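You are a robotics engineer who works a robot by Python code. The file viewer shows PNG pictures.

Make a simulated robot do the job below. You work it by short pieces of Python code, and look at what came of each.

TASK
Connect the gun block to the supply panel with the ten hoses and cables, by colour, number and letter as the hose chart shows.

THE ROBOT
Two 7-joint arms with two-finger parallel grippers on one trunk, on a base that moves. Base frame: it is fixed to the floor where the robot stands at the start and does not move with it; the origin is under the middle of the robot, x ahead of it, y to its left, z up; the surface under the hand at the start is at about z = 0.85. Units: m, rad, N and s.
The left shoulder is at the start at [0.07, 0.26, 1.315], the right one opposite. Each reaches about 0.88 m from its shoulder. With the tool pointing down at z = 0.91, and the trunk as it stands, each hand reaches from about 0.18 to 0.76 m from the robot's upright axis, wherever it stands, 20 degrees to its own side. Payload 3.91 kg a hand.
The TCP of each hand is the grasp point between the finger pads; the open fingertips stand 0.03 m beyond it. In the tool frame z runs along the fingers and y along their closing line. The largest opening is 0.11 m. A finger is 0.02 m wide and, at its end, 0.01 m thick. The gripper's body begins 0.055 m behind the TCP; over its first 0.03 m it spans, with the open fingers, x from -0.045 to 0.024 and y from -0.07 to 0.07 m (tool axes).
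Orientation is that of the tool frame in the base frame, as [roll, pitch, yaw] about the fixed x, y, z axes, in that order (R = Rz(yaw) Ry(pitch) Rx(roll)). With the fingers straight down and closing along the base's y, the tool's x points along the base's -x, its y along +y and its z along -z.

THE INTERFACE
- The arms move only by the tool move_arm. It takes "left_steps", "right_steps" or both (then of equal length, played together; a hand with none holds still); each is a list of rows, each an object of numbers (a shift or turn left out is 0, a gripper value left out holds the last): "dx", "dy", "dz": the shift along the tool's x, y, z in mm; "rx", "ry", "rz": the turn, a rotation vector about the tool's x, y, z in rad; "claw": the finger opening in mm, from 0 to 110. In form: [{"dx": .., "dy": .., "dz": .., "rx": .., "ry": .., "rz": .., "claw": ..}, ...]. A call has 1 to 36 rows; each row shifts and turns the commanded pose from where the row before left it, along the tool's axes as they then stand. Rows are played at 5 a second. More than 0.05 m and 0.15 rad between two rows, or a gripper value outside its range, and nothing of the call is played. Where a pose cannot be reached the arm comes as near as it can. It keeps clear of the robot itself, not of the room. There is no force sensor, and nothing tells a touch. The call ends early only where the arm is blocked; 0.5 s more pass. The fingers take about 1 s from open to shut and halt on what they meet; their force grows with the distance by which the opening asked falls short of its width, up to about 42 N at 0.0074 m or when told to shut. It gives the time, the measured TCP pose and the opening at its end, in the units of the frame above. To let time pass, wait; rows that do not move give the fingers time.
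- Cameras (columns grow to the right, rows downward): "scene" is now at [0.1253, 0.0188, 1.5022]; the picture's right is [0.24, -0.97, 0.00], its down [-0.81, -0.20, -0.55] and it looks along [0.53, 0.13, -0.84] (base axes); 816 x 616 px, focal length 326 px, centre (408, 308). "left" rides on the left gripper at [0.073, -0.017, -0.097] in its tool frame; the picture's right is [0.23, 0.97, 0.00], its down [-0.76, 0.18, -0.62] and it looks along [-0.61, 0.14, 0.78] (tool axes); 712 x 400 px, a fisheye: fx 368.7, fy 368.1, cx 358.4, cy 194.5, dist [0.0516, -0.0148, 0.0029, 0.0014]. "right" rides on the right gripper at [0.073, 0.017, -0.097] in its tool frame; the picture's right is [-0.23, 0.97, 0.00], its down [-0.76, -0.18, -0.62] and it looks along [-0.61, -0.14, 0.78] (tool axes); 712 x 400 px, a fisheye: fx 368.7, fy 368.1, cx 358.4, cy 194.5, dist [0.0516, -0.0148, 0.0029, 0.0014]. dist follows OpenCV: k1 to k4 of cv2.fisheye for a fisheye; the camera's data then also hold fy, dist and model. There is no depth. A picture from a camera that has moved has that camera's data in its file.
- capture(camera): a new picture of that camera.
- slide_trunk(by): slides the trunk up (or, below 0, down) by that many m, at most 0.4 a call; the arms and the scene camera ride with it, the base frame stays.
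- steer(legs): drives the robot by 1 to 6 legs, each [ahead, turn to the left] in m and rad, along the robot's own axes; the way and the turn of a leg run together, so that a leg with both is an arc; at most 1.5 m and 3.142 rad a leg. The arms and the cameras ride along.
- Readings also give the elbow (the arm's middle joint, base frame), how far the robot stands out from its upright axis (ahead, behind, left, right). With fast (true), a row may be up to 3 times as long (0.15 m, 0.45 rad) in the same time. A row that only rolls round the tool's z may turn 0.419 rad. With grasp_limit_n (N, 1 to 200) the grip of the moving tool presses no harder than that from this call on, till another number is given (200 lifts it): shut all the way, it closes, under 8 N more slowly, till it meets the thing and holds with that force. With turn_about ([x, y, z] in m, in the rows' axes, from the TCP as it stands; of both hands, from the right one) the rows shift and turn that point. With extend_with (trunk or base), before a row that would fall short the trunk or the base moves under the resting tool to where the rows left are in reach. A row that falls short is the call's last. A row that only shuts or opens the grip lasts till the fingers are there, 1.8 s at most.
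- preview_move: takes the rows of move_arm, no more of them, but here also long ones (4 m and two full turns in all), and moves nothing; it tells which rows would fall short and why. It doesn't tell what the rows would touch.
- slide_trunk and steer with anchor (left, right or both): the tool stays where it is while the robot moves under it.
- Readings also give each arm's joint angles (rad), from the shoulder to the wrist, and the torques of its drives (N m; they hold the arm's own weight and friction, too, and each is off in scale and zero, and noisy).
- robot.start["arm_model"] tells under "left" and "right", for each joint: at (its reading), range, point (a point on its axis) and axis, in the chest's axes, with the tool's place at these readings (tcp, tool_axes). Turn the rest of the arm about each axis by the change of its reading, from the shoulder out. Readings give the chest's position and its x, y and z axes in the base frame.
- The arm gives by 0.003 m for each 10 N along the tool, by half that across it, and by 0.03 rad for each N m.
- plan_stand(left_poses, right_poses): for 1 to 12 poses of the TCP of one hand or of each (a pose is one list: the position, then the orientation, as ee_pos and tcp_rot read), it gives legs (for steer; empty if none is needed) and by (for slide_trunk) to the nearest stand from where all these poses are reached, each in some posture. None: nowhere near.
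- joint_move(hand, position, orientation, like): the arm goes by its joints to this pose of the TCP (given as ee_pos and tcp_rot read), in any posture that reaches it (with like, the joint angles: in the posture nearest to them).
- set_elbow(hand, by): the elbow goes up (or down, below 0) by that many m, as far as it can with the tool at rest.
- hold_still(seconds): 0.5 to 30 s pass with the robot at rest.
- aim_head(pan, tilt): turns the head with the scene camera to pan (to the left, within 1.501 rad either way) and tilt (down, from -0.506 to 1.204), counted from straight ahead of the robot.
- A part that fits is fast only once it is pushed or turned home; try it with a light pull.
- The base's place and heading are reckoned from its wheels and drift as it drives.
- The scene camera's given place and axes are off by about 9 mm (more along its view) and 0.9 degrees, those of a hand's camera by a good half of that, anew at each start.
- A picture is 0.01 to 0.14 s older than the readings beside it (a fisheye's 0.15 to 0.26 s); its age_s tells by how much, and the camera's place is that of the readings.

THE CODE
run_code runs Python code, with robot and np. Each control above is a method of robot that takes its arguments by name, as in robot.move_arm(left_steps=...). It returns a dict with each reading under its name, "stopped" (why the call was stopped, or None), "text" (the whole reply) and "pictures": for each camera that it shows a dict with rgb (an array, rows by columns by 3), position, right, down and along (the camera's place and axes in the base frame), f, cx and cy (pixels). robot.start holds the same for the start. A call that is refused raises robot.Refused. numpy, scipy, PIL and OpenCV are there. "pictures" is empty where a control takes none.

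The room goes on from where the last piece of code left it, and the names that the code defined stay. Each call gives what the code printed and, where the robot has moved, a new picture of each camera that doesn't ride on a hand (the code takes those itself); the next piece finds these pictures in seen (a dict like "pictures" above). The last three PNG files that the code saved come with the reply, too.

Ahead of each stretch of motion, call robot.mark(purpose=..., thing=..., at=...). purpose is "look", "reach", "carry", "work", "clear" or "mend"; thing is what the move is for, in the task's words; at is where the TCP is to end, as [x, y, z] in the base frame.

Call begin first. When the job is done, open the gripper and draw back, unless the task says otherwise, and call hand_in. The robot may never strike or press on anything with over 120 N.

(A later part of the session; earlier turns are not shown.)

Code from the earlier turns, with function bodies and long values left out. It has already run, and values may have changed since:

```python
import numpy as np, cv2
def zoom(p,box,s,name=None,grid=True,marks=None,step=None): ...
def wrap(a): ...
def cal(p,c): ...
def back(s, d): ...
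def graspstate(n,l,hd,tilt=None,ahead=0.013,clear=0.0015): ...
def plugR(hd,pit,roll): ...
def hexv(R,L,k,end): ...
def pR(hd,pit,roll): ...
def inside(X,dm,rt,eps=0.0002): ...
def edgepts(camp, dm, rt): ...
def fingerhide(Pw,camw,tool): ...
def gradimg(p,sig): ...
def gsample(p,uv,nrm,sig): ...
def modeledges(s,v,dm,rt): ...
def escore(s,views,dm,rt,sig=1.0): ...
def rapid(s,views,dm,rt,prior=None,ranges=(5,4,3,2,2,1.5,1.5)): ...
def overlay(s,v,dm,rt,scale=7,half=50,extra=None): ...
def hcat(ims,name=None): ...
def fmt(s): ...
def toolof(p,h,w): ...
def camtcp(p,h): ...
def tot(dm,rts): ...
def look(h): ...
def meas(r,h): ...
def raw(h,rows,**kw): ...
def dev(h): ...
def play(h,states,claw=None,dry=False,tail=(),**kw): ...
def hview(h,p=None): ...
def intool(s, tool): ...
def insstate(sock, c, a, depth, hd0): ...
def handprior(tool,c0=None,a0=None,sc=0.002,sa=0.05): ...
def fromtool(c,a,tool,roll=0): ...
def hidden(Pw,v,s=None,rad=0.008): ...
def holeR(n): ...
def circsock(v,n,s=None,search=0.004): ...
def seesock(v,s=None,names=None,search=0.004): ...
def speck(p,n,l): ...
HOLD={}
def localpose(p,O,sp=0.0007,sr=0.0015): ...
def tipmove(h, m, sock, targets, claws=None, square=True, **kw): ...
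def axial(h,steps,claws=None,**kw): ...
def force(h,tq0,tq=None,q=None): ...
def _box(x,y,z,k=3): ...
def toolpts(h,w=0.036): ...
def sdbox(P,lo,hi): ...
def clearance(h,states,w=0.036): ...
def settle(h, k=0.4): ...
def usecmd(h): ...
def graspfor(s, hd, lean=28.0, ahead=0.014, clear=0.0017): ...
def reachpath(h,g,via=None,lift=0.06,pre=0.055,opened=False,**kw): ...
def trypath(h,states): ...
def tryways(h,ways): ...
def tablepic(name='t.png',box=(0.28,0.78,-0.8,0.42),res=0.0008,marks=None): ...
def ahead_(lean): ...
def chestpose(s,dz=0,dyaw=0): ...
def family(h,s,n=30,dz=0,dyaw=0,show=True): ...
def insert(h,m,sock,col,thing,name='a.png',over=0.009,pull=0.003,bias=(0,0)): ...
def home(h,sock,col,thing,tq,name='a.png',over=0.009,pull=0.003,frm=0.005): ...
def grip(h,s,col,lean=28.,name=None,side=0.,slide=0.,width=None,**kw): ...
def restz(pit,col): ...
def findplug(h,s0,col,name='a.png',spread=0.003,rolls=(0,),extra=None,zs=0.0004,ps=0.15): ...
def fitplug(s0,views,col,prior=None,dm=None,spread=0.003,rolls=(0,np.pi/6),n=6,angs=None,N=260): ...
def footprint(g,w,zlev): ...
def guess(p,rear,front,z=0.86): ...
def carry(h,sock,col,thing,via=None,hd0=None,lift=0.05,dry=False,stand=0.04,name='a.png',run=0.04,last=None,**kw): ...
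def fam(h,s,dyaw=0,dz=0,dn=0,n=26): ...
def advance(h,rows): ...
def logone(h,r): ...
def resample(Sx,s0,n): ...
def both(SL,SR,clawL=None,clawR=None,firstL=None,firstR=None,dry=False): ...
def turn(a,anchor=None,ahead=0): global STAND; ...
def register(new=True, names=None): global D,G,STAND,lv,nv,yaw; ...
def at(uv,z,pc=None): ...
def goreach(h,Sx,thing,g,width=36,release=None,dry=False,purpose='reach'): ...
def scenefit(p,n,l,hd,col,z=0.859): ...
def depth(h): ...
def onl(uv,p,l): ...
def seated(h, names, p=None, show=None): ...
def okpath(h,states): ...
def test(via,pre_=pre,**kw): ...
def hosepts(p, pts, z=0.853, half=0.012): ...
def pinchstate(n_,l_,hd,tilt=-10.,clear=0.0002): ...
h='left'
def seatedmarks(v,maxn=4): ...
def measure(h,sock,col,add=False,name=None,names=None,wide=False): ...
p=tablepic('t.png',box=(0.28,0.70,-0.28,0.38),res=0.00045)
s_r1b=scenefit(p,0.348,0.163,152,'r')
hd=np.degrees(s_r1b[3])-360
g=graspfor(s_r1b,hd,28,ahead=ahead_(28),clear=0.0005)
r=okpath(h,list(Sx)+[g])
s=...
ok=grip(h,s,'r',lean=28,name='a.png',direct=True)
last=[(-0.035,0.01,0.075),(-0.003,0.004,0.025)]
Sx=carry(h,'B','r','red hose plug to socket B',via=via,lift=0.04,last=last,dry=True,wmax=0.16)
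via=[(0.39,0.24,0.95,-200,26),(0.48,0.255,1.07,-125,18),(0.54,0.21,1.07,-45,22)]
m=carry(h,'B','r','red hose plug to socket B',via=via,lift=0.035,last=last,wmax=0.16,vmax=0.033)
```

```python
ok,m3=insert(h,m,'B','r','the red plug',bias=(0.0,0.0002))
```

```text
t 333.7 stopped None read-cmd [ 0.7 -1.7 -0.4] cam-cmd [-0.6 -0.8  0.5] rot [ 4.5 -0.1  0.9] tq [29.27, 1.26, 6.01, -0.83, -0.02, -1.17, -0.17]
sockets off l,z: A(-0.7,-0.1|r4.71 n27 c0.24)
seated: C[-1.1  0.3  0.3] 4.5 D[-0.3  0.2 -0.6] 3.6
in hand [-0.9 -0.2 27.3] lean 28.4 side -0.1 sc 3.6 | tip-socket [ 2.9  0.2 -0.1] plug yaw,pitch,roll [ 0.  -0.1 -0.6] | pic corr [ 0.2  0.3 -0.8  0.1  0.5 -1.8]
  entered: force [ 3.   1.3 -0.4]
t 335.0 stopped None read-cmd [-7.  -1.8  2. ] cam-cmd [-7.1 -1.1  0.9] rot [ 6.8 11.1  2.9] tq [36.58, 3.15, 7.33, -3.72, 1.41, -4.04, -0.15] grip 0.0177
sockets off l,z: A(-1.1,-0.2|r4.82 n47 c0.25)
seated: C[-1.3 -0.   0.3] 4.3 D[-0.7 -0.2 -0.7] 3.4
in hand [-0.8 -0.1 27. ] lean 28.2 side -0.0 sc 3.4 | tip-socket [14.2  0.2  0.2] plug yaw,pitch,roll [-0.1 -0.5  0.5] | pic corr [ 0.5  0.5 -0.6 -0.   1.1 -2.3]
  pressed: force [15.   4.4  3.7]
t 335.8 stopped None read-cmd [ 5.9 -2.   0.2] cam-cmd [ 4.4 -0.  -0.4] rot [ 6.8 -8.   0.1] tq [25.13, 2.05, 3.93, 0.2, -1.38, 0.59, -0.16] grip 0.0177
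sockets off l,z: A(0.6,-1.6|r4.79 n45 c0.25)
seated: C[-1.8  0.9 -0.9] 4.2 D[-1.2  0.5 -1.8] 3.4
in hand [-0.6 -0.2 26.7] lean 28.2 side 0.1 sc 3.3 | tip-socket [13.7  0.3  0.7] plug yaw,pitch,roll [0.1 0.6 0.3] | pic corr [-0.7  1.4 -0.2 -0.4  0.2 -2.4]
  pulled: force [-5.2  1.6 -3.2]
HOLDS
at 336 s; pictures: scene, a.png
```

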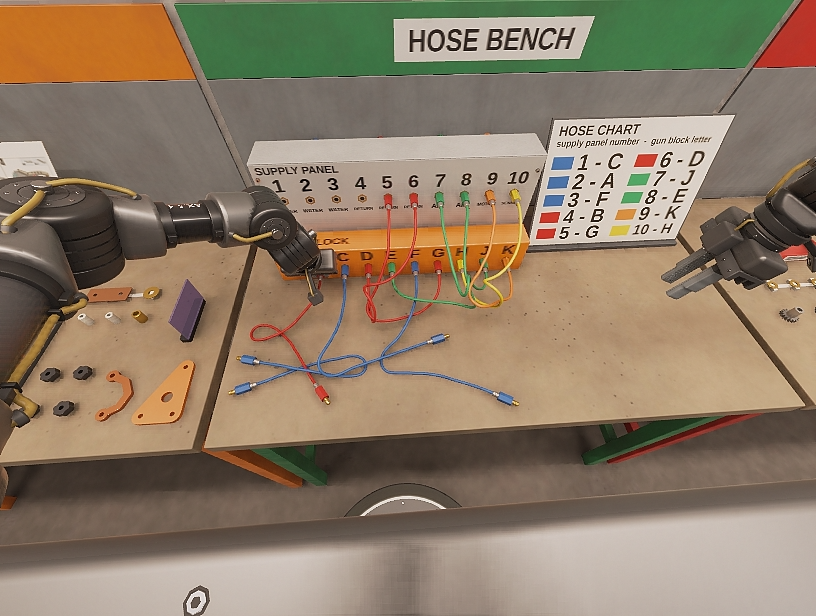

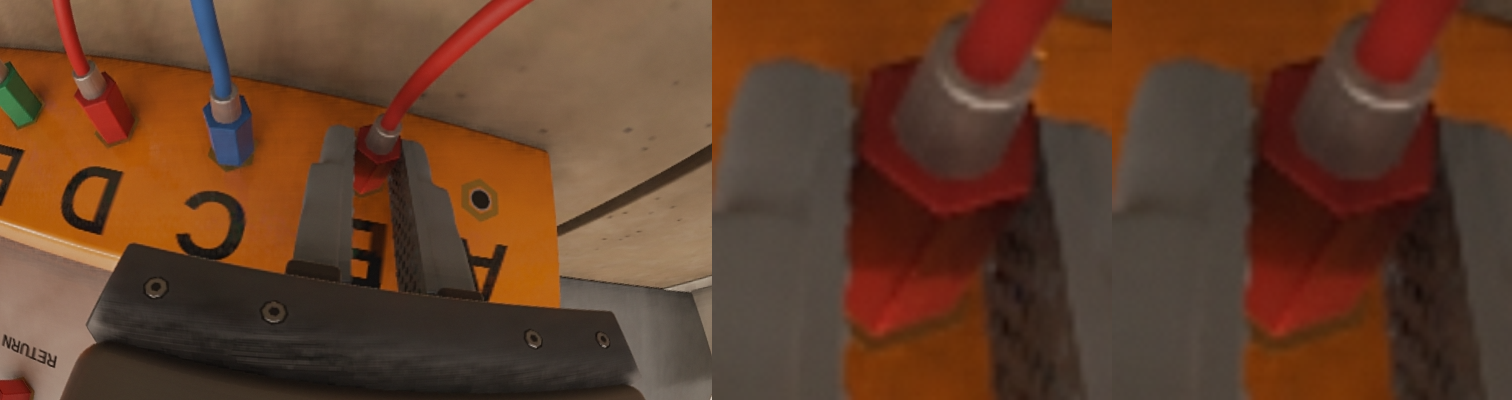

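```python
p=tablepic('t.png',box=(0.28,0.70,-0.15,0.40),res=0.0004)
zoom(p,(220,290,400,420),8,'a.png',grid=False)
```

```text
at 336 s; pictures: t.png, a.png
```

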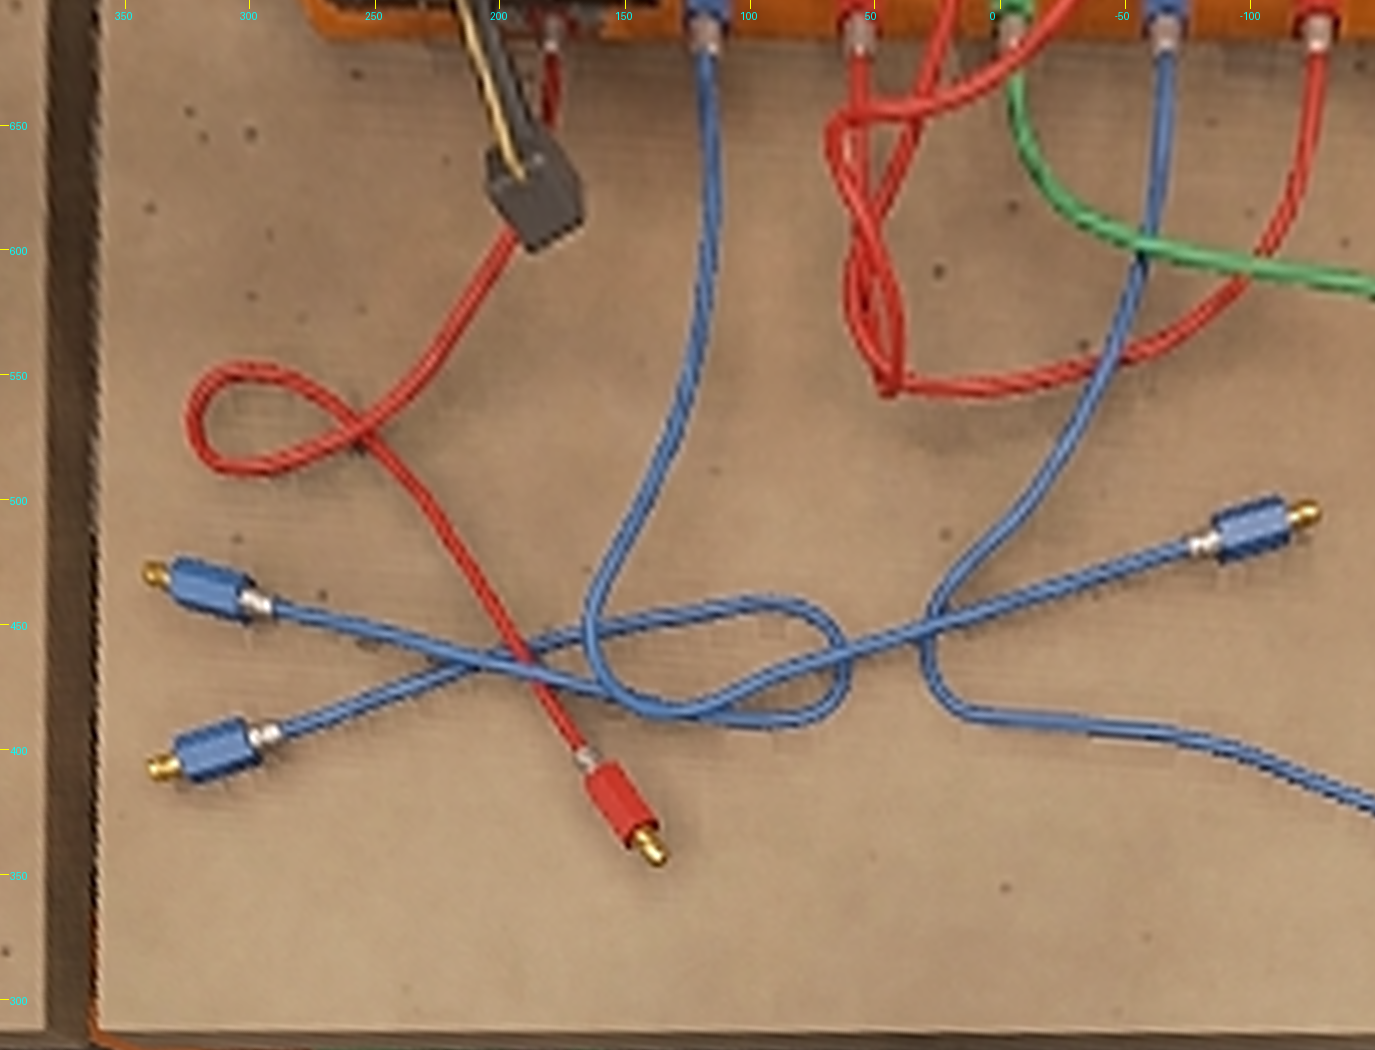

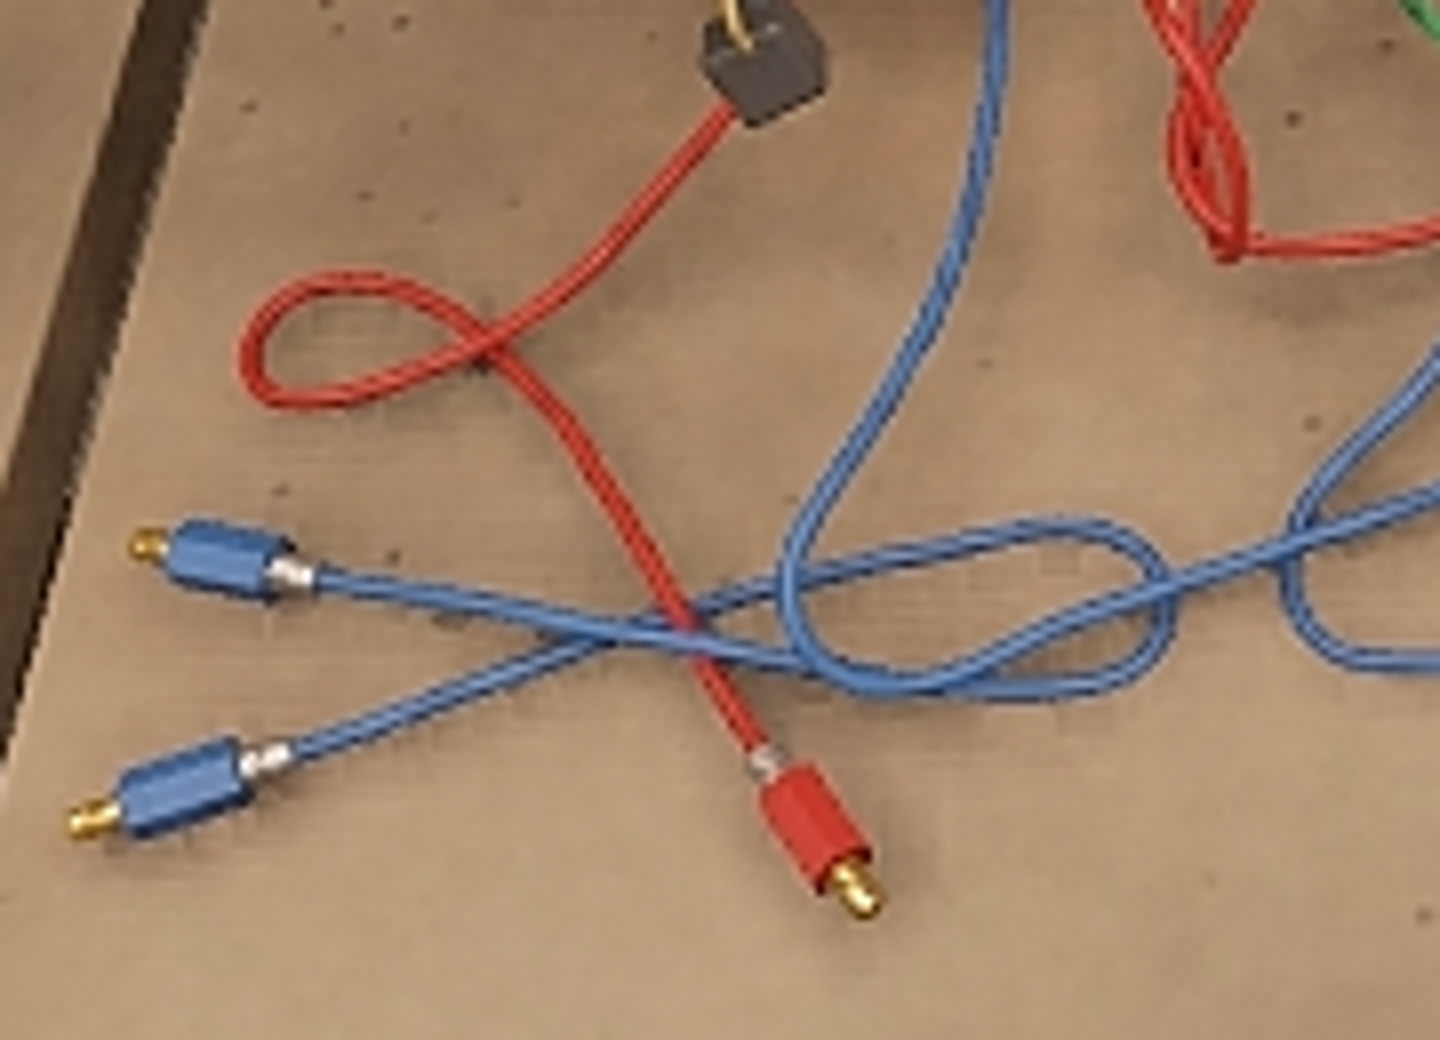

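```python
s_b1a=scenefit(p,0.463,0.314,76,'b'); s_b1a[4]=0
hd=np.degrees(s_b1a[3])-360
g=graspfor(s_b1a,hd,28,ahead=ahead_(28),clear=0.0005)
via=[(0.56,0.20,1.05,-40,22),(0.49,0.25,1.07,-150,12),(0.45,0.26,1.01,-255,20)]
Sx=reachpath(h,g,via=via,lift=0.07,pre=0.055,wmax=0.18)
r=okpath(h,list(Sx)+[g]); print(len(Sx),r)
if r[0] and goreach(h,Sx,'blue hose plug (for socket A)',g,width=28,release=28):
    s=findplug(h,s_b1a,'b',rolls=(0,0.5)); s[5]=wrap(s[5]*6)/6
```

```text
[463.  313.7 859. ] [75.1  0.5  1.6]
33 (True, '')
clear: fing-table 1mm@33, fing-plugB 4mm@0, fing-block 15mm@0
34 rows t 343.4 stopped None read-cmd [2.2 0.9 0.8] cam-cmd [ 2.1  0.2 -0.6] rot [ 0.4 -0.  -0.9] q [ 1.7   0.17 -2.45  1.94 -1.2  -0.22 -1.66] chest z 1.3171
plug [464.5 311.6 857.4] [75.  -1.3  0.4] score 4.3 moved [ 1.5 -2.1 -1.6] dz -0.6
at 343 s; pictures: scene, a.png
```

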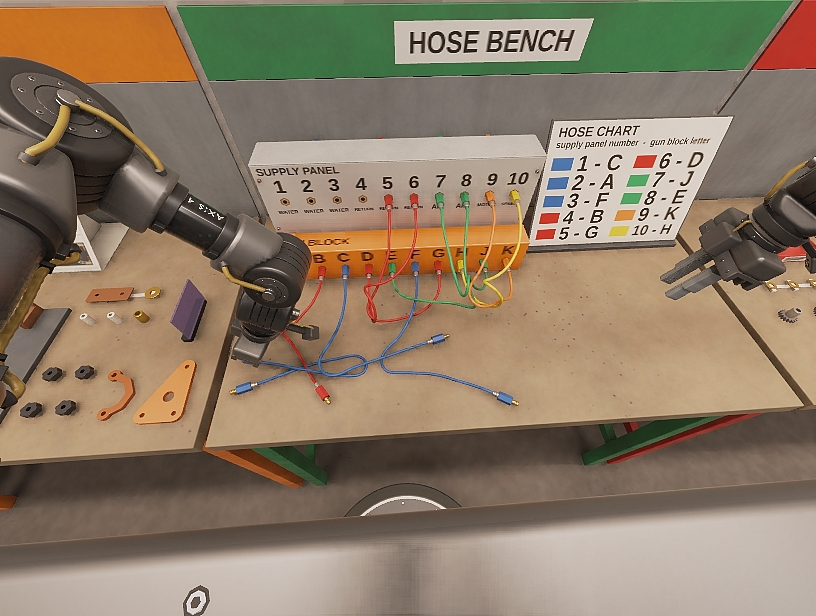

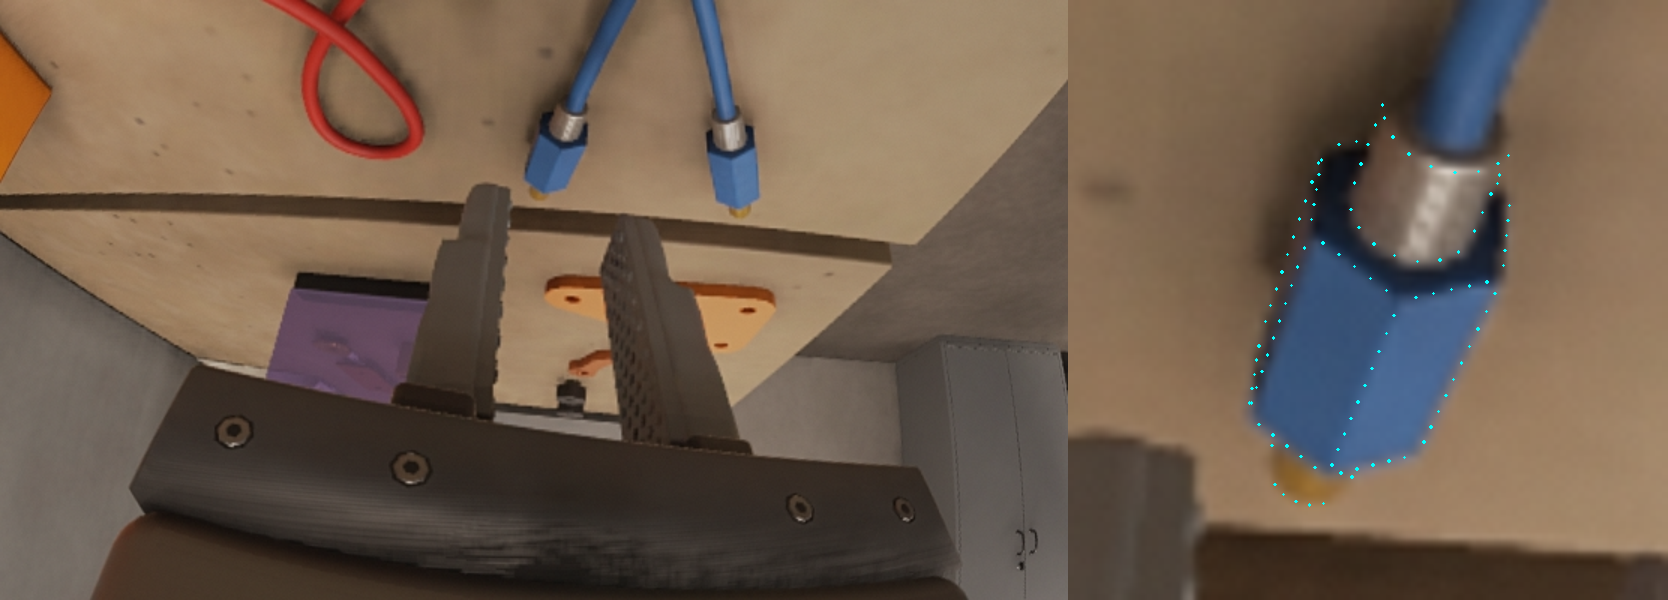

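```python
ok=grip(h,s,'b',lean=28,name='b.png',direct=True); print(ok)
last=[(-0.035,0.0,0.075),(-0.003,0.0,0.025)]
via=[(0.47,0.26,1.02,-255,20),(0.49,0.21,1.13,-160,12),(0.54,0.21,1.10,-55,20)]
if ok: m=carry(h,'A','b','blue hose plug to socket A',via=via,lift=0.05,last=last,wmax=0.19,vmax=0.04)
```

```text
left 10 rows t 345.9 stopped None at [458.5 298.8 883.2] [-285.1   26.9] err [-2.4  0.2  2. ] grip 0.0176 q [ 1.56  0.27 -2.39  1.82 -1.23 -0.34 -1.81] chest z 1.3166 
    read-cmd [-0.1 -0.   1.1] cam-cmd [-1.1  0.2  1.4] rot [-0.7 -2.7  1.5]
in hand [-3.  -0.2 28.3] lean 27.3 roll -0.2 planned [-1.3  0.  27.3] score 3.9 depth 8.4
True
clear: fing-block 8mm@31, fing-table 30mm@0, fing-plugB 31mm@31
   -> every row is in reach
left 32 rows t 352.7 stopped None at [615.9 226.  914.8] [ 0.1 27.1] err [-2.6 -2.1 -1.4] grip 0.0176 q [ 1.39  0.54 -1.85  1.57 -0.92 -0.55  2.5 ] chest z 1.3163 
    read-cmd [-1.5 -0.4 -0. ] cam-cmd [-2.6 -2.1 -1.4] rot [ 0.9  3.5 -2. ]
sockets off l,z: A?(-1.3,-4.3|r4.67 n13 c0.61)
seated: C[ 0.3 -1.8 -2.4] 3.7 D[-0.3 -0.6 -3.8] 3.2
in hand [-2.8 -0.1 28.3] lean 27.8 side -0.2 sc 3.8 | tip-socket [-27.3  -1.3   0.5] plug yaw,pitch,roll [-0.1 -0.6  0.4] | pic corr [ 0.5  2.3 -0.4 -0.8 -0.3 -2.1]
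at 353 s; pictures: scene, b.png, a.png
```

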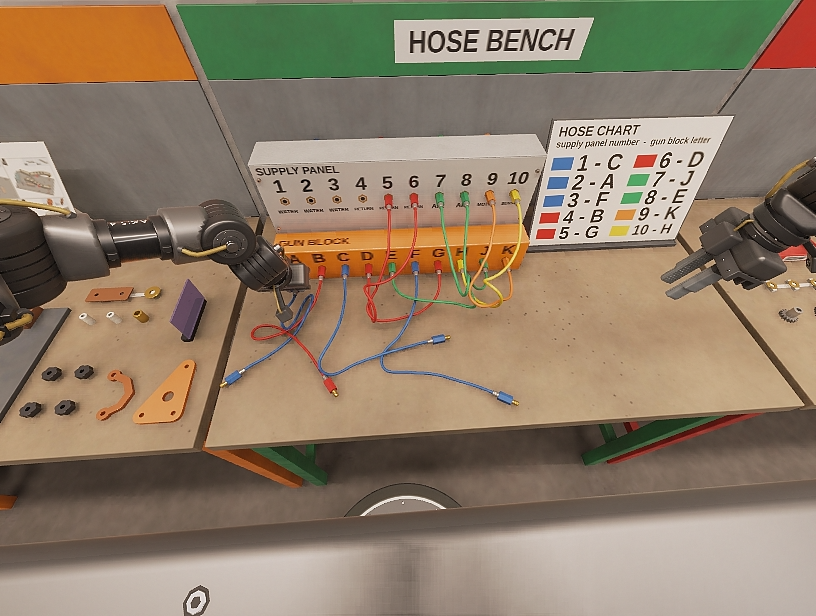

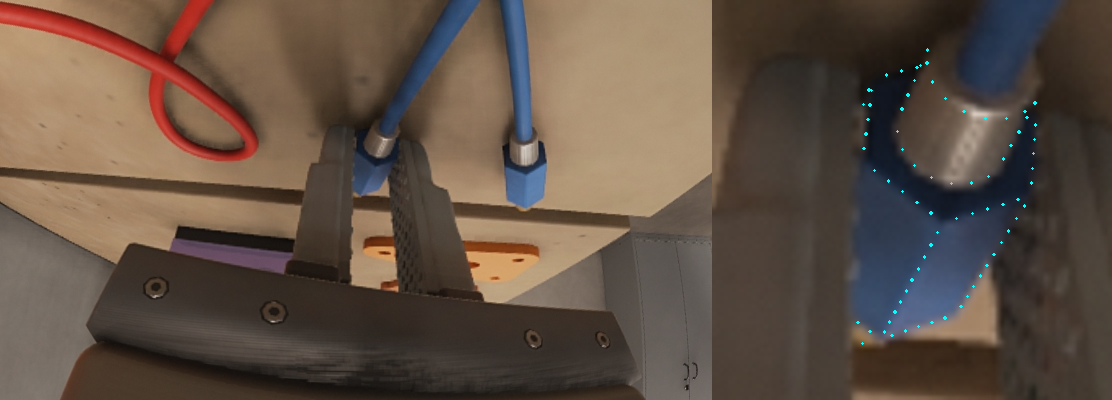

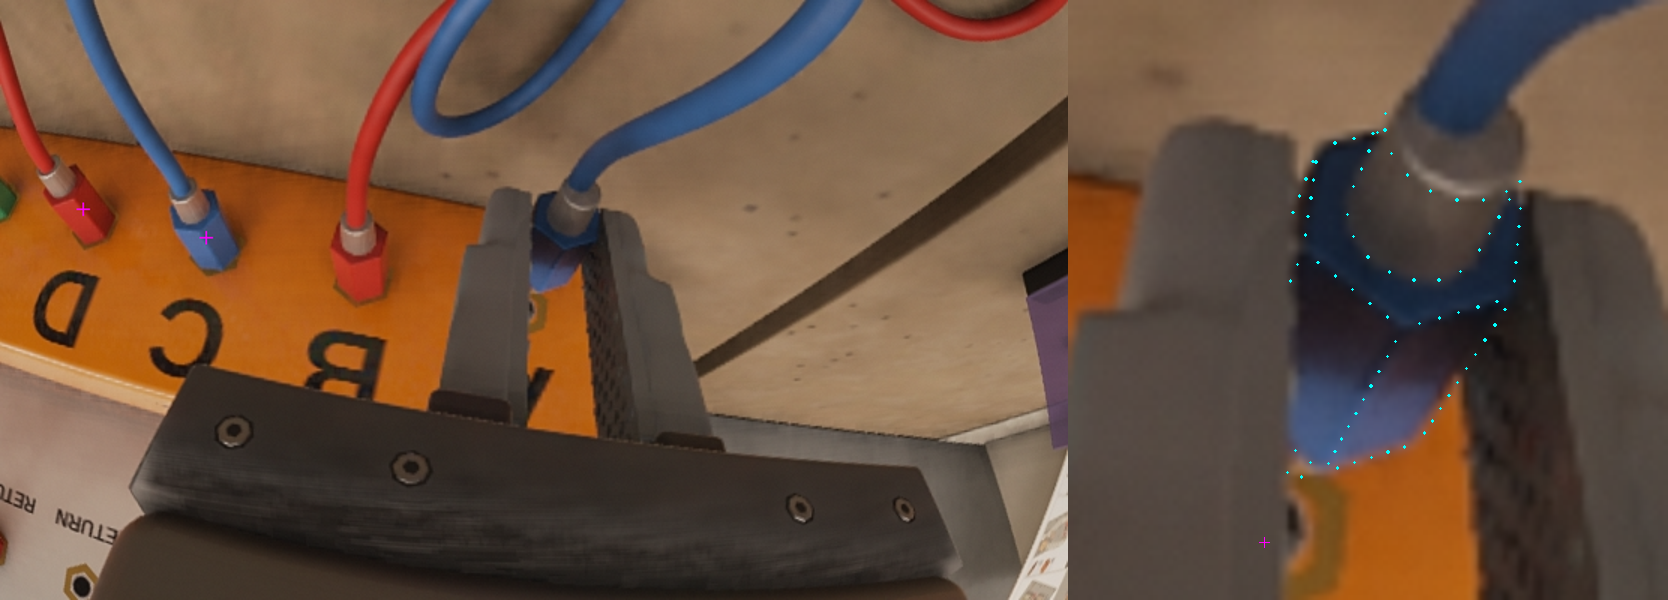

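```python
src=open('lib22.py').read()
old=src[src.index("    c,a=intool(s,v['tool']); O=seesock"):src.index("    p2=corr(v['p'],d); tool2")]
new='''    c,a=intool(s,v['tool']); d=np.zeros(6)
    for it in range(2):
        vv=dict(p=corr(v['p'],d),tool=toolof(corr(p,d),h,w)); ss=fromtool(c,a,vv['tool'],s[5])
        O=seesock(vv,ss,names); M=[x for x in seatedmarks(vv) if x[0]!=sock]
        P3=np.array([D[n] for n in O]+[x[1] for x in M]); U2=np.array([O[n] for n in O]+[x[2] for x in M]); sg=np.array([0.25]*len(O)+[0.5]*len(M))
        if len(P3): d=least_squares(lambda d:np.r_[((project(P3,corr(v['p'],d))-U2)/sg[:,None]).ravel(),d[:3]/0.002,d[3:]/0.003],d,x_scale=1e-3,loss='soft_l1',f_scale=2).x
        if np.abs(d[:3]).max()<0.0012: break
'''
src=src.replace(old,new); open('lib23.py','w').write(src); exec(src)
tq=m['tq']; m=measure(h,'A','b',name='a.png'); m['tq']=tq
```

```text
sockets off l,z: A?(-1.3,-4.3|r4.67 n13 c0.61)
seated: C[ 0.3 -1.8 -2.4] 3.7 D[-0.3 -0.6 -3.8] 3.2
sockets off l,z: 
seated: B[-1.   0.  -1.9] 3.1 C[-1.3 -0.6 -1.3] 4.3 D[-1.4 -1.1 -1.7] 3.7
in hand [-2.8 -0.1 28.3] lean 27.8 side -0.2 sc 3.8 | tip-socket [-26.   -0.5   2.1] plug yaw,pitch,roll [-0.1 -0.6  0.4] | pic corr [ 0.7  4.3  0.2 -0.9  0.  -2. ]
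at 353 s; pictures: a.png
```

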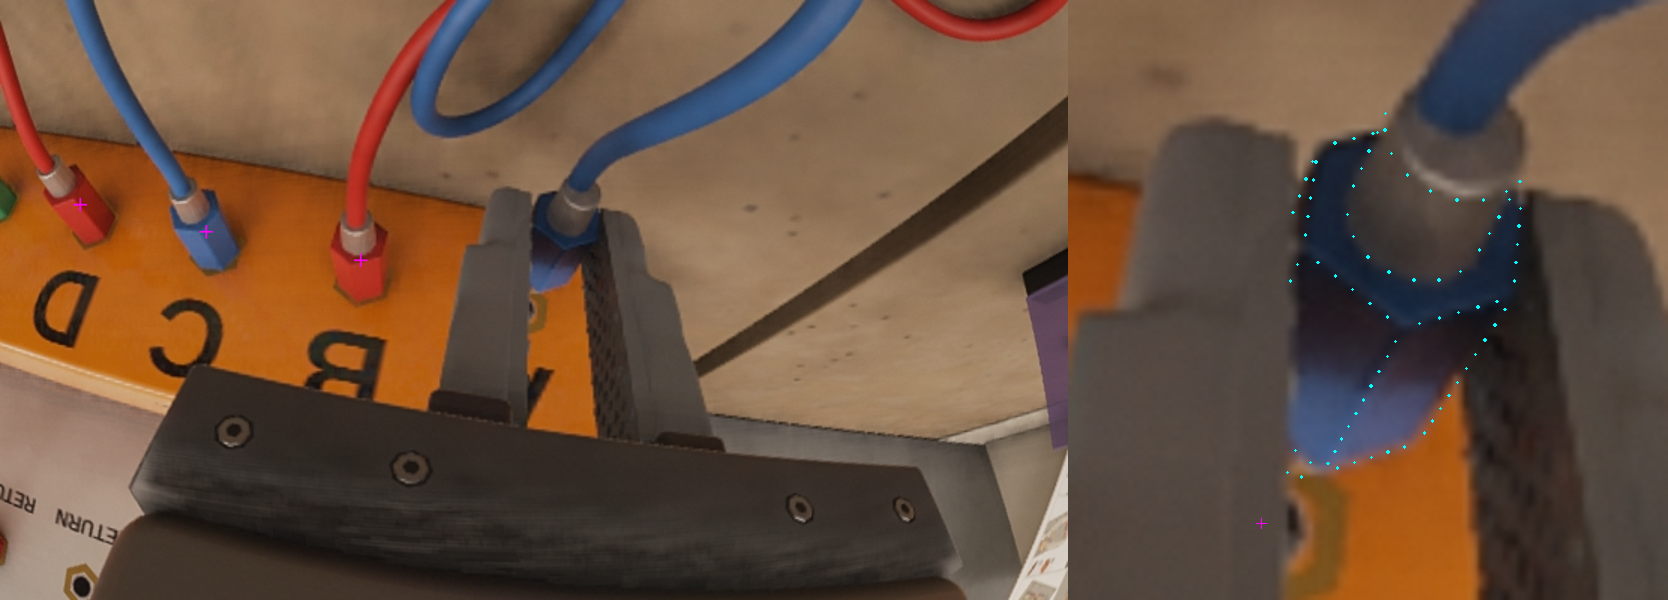

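```python
look(h); m=measure(h,'A','b'); m['tq']=tq; HOLD[h]=(m['c'],m['a'],m['s'][5])
if np.abs(m['e'][1:]).max()<0.004: ok,m3=insert(h,m,'A','b','the blue plug',bias=(0.0,0.0001))
```

```text
sockets off l,z: A?(-1.3,-4.1|r4.65 n12 c0.61)
seated: C[-0.1 -0.7 -2.5] 3.6 D[-0.3 -0.6 -3.9] 3.2
sockets off l,z: A?(-0.5,-1.6|r4.65 n11 c0.61)
seated: B[-1.  -1.  -1.8] 3.1 C[-1.2 -1.3 -1.2] 4.3 D[-1.  -1.7 -1.6] 3.7
in hand [-2.8 -0.1 28.2] lean 27.8 side -0.2 sc 3.8 | tip-socket [-26.   -0.6   2.2] plug yaw,pitch,roll [-0.1 -0.6  0.4] | pic corr [ 0.6  4.4  0.2 -1.   0.1 -1.7]
t 354.2 stopped None read-cmd [-0.8  0.8  2.5] cam-cmd [-0.8 -0.1  1. ] rot [ 1.7 -2.2  1. ] tq [26.89, 0.64, 6.32, -0.2, 0.4, -0.57, -0.19]
sockets off l,z: 
seated: B[-0.3  0.3 -0.7] 3.2 C[-0.1  0.9 -0.5] 4.1
sockets off l,z: 
seated: B[-0.6  0.1  0.2] 3.2 C[-0.5  0.5  0.4] 4.1
in hand [-2.7 -0.1 28.1] lean 27.9 side -0.0 sc 3.6 | tip-socket [ 3.1 -0.1 -0.1] plug yaw,pitch,roll [-0.1  0.1  0.4] | pic corr [ 0.   0.8 -1.4 -0.3 -0.5  1.1]
  entered: force [ 2.5 -0.9 -1.1]
t 355.5 stopped None read-cmd [-7.   0.1  3.2] cam-cmd [-8.1 -0.9  1.7] rot [ 5.3 12.   4.2] tq [34.61, 1.1, 8.79, -3.08, 2.05, -3.24, -0.2] grip 0.0176
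sockets off l,z: 
seated: B[-0.6 -1.1 -1.7] 3.1 C[-0.8 -0.6 -1. ] 4.0
sockets off l,z: 
seated: B[-0.4  0.  -0.1] 3.1 C[-0.7  0.6  0.6] 4.0
in hand [-2.7 -0.2 27.9] lean 27.4 side -0.0 sc 3.5 | tip-socket [14.8 -0.1  0.9] plug yaw,pitch,roll [-0.3 -0.1  0.5] | pic corr [ 0.7  1.9 -0.1 -0.7 -0.2  2. ]
  pressed: force [13.6  2.3  4.3]
t 356.4 stopped None read-cmd [ 5.3 -0.2  1.6] cam-cmd [5.2 0.5 1.4] rot [ 3.3 -8.2 -1.2] tq [23.02, 1.28, 4.5, 1.27, -0.85, 1.02, -0.22] grip 0.0176
sockets off l,z: 
seated: B[-0.4  0.7 -1.2] 3.1 C[-0.6  1.4 -0.7] 4.0
in hand [-2.7 -0.2 27.7] lean 27.1 side 0.0 sc 3.5 | tip-socket [14.5 -0.1  1.3] plug yaw,pitch,roll [ 0.   1.3 -0. ] | pic corr [-0.6  1.1 -1.  -0.4 -0.7  1.4]
  pulled: force [-5.6 -1.7 -2.7]
HOLDS
at 356 s; pictures: scene, a.png
```

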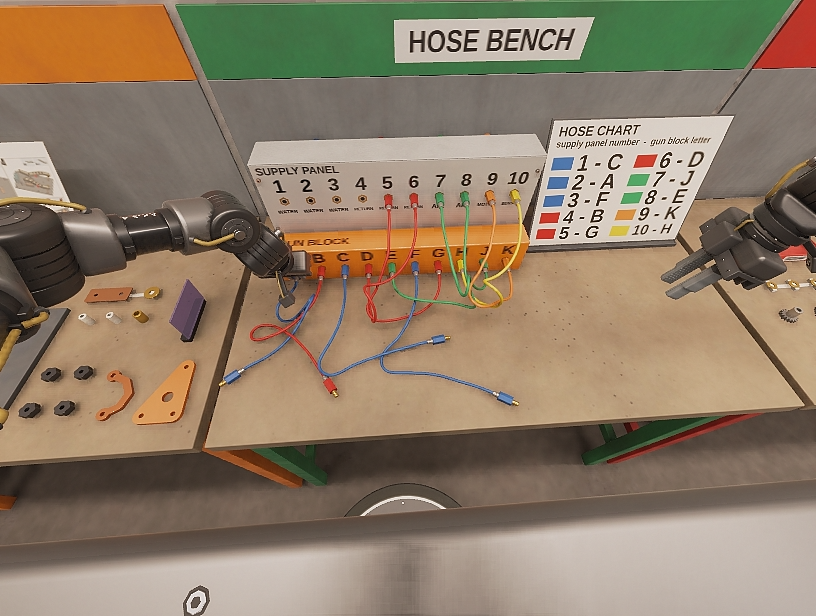

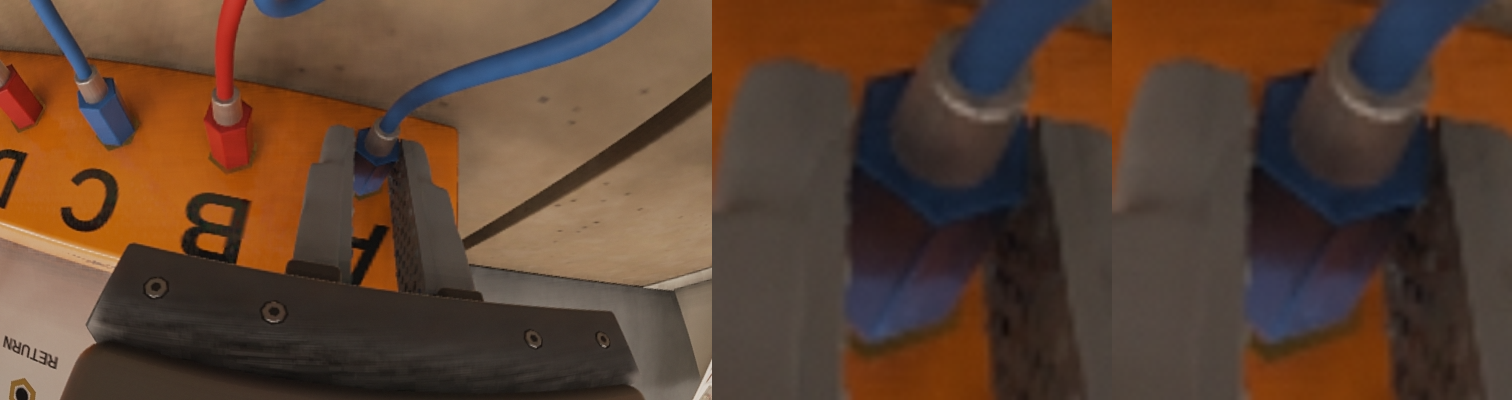

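```python
p=tablepic('t.png',box=(0.28,0.70,-0.28,0.42),res=0.00048)
zoom(p,(210,265,390,410),8,'a.png',grid=False)
```

```text
at 356 s; pictures: t.png, a.png
```

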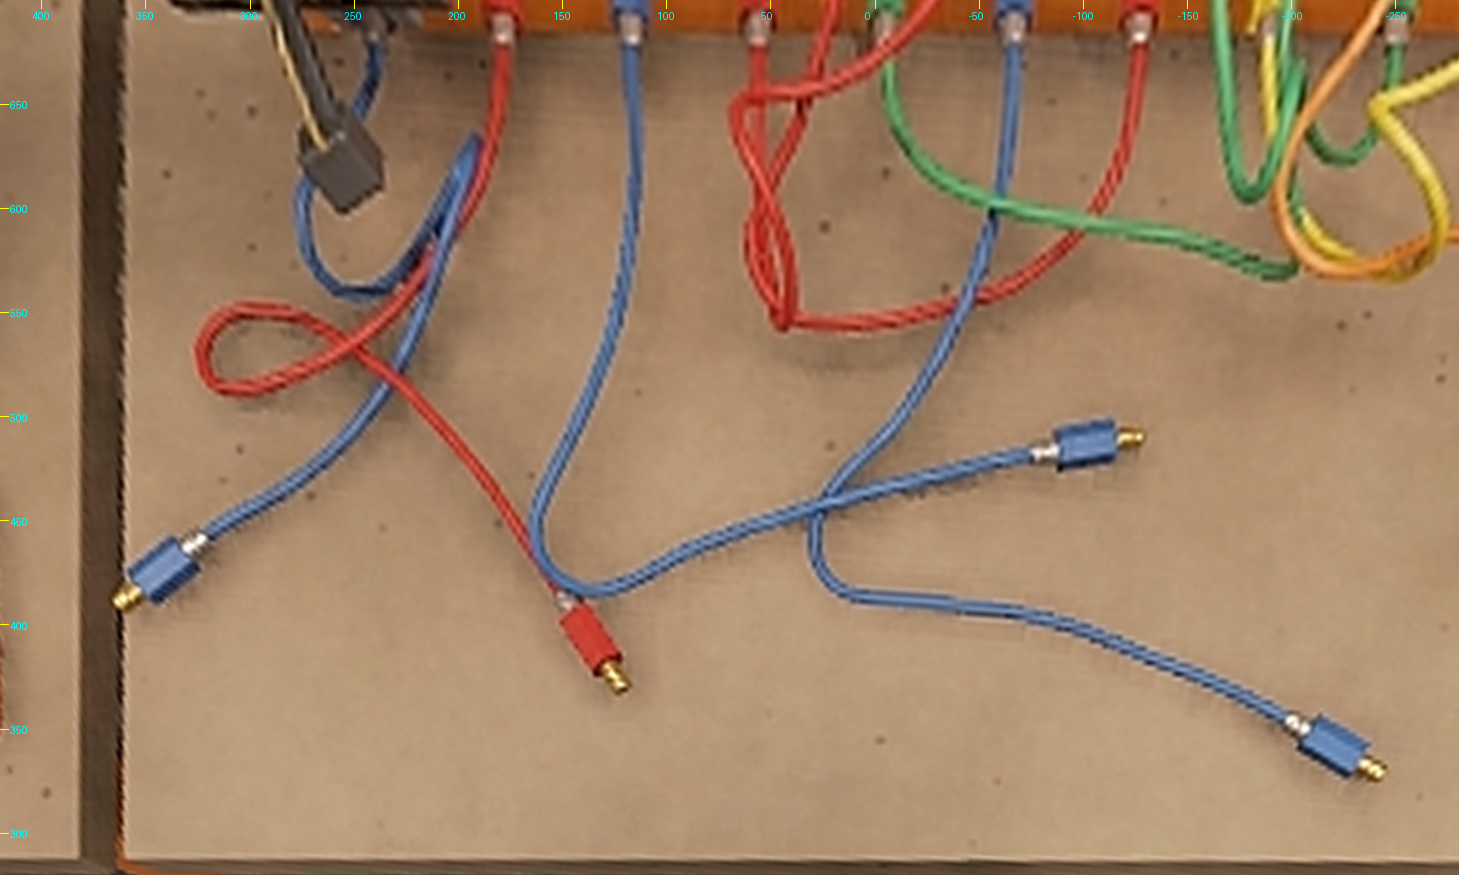

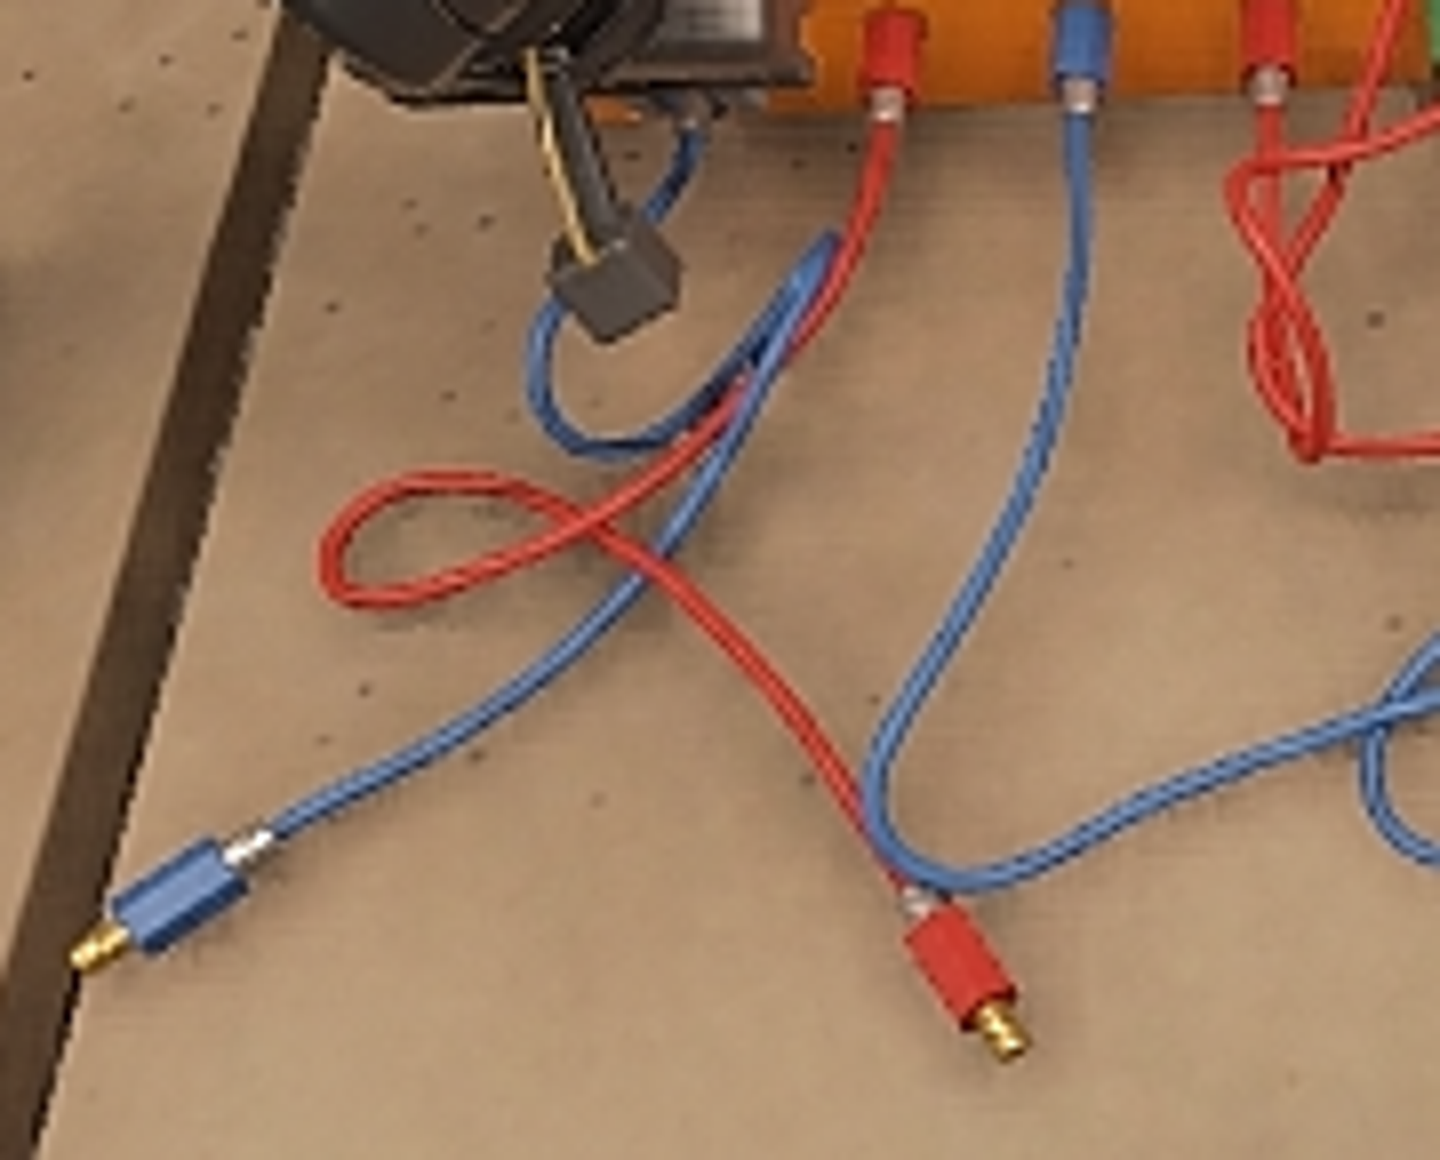

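```python
s_b2a=scenefit(p,0.487,-0.102,-82,'b'); s_b2a[4]=0
hd=np.degrees(s_b2a[3])
g=graspfor(s_b2a,hd,28,ahead=ahead_(28),clear=0.0005)
via=[(0.54,0.20,1.08,-25,25),(0.46,0.02,1.08,-68,25)]
Sx=reachpath(h,g,via=via,lift=0.07,pre=0.055)
r=okpath(h,list(Sx)+[g]); print(len(Sx),r)
if r[0] and goreach(h,Sx,'blue hose plug from C (for socket 1)',g,width=28,release=28):
    s=findplug(h,s_b2a,'b',rolls=(0,0.5)); s[5]=wrap(s[5]*6)/6
```

```text
[485.9 -99.8 859. ] [-79.9   1.6  -0.3]
17 (True, '')
clear: fing-table 1mm@17, fing-plugA 5mm@0, fing-block 16mm@0
18 rows t 360.8 stopped None read-cmd [ 0.2 -0.4  0. ] cam-cmd [-0.8  0.6  0.1] rot [-3.2 -1.4  0.8] q [ 1.36  0.15 -1.81  1.64 -0.81 -0.25  1.54] chest z 1.3166
plug [484.7 -97.8 858.1] [-80.7  -0.6   0.5] score 4.6 moved [-1.1  2.  -0.9] dz 0.0
at 361 s; pictures: scene, a.png
```

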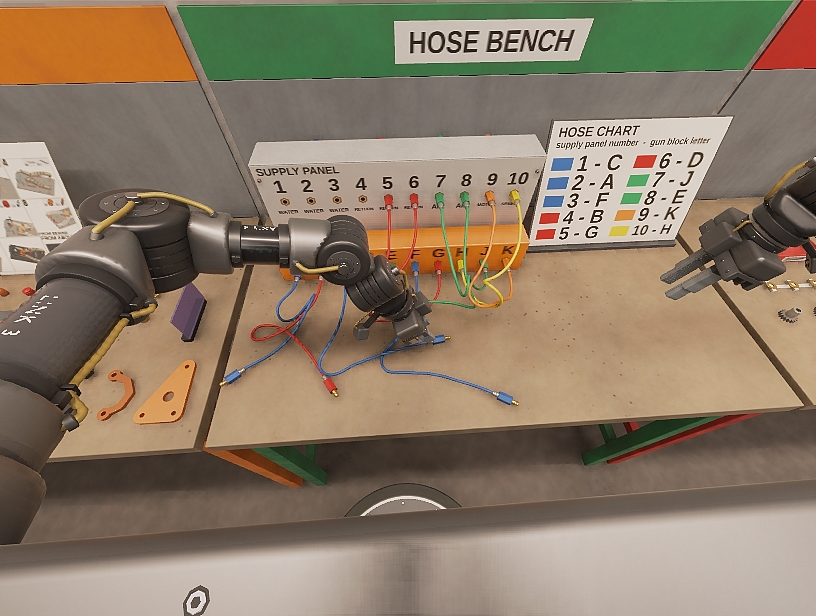

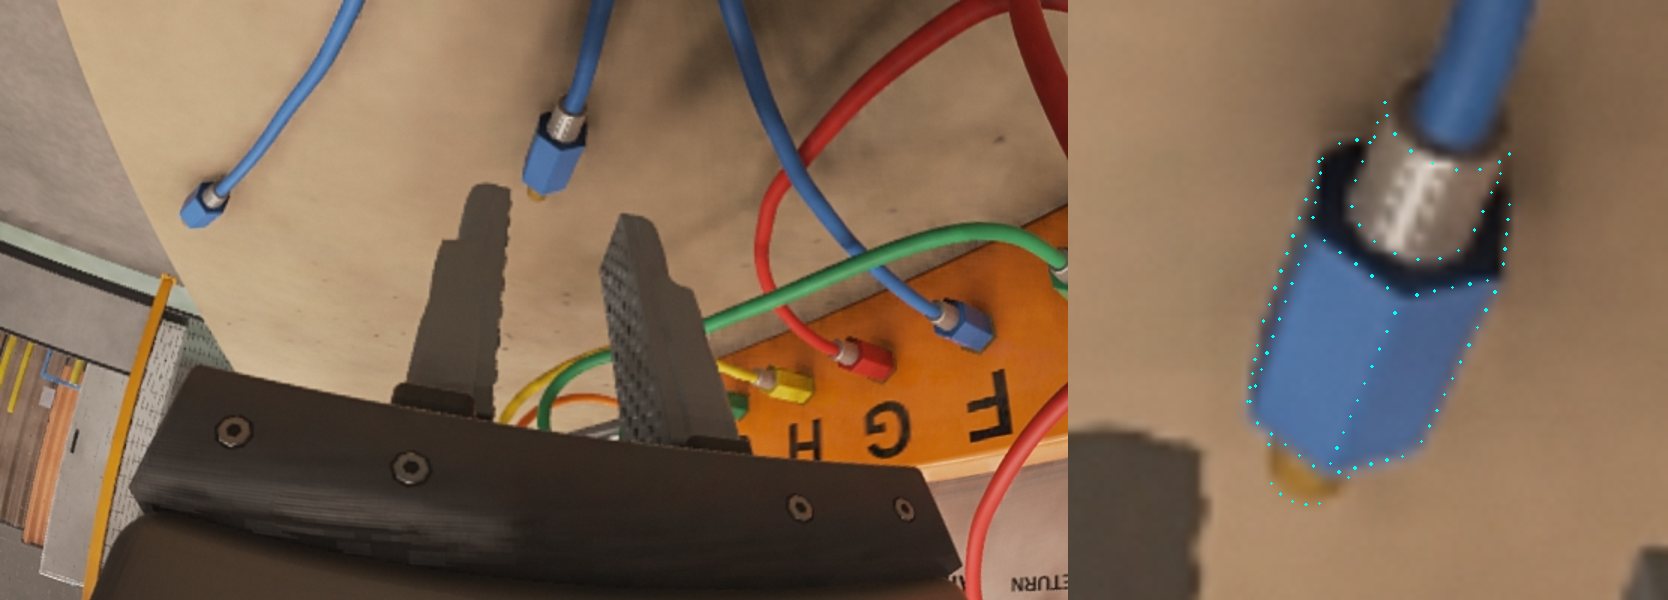

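```python
ok=grip(h,s,'b',lean=28,name='b.png',direct=True); print(ok)
via=[(0.44,-0.04,1.06,-72,26),(0.46,0.17,1.15,-40,24),(0.60,0.228,1.10,-8,27)]
if ok: m=carry(h,'1','b','blue hose plug from C to panel socket 1',via=via,lift=0.05,run=0.03,vmax=0.038)
```

```text
left 10 rows t 363.3 stopped None at [483.5 -84.8 881.8] [-80.9  27.3] err [ 1.  -0.5  0.4] grip 0.0173 q [ 1.27  0.06 -1.84  1.45 -0.76 -0.22  1.43] chest z 1.3166 
    read-cmd [ 0.2 -0.3 -0.2] cam-cmd [0.5 0.  0.4] rot [2.9 1.3 2.3]
in hand [-2.3 -0.3 27.4] lean 27.8 roll -2.5 planned [-1.5  0.  27.1] score 3.9 depth 9.1
True
clear: fing-panel 7mm@19, body-panel 16mm@19, fing-table 28mm@0
   -> every row is in reach
left 20 rows t 368.3 stopped None at [ 690.7  225.3 1063.6] [-0.4 27.8] err [ 1.3 -2.9  0.3] grip 0.0172 q [ 1.66  0.47 -1.8   1.42 -1.11 -0.28  2.48] chest z 1.3171 
    read-cmd [ 0.7 -1.9  0.1] cam-cmd [ 1.3 -2.9  0.3] rot [ 5.6 -0.7  3.3]
sockets off l,z: 2(-2.8,-1.0|r4.78 n48 c0.22) 3(-2.5,-0.9|r4.81 n45 c0.26) 4(-2.5,-0.9|r4.79 n47 c0.24)
seated: 
sockets off l,z: 2(-0.0,-0.0|r4.80 n48 c0.22) 3(0.1,0.0|r4.83 n45 c0.26) 4(-0.0,-0.0|r4.79 n47 c0.24)
seated: 
in hand [-2.6 -0.3 27.2] lean 24.3 side 0.1 sc 3.7 | tip-socket [-24.1  -0.4   3.6] plug yaw,pitch,roll [-0.2  3.5 -6.2] | pic corr [ 2.6  1.3 -0.7 -0.6  0.8  0.2]
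at 368 s; pictures: scene, b.png, a.png
```

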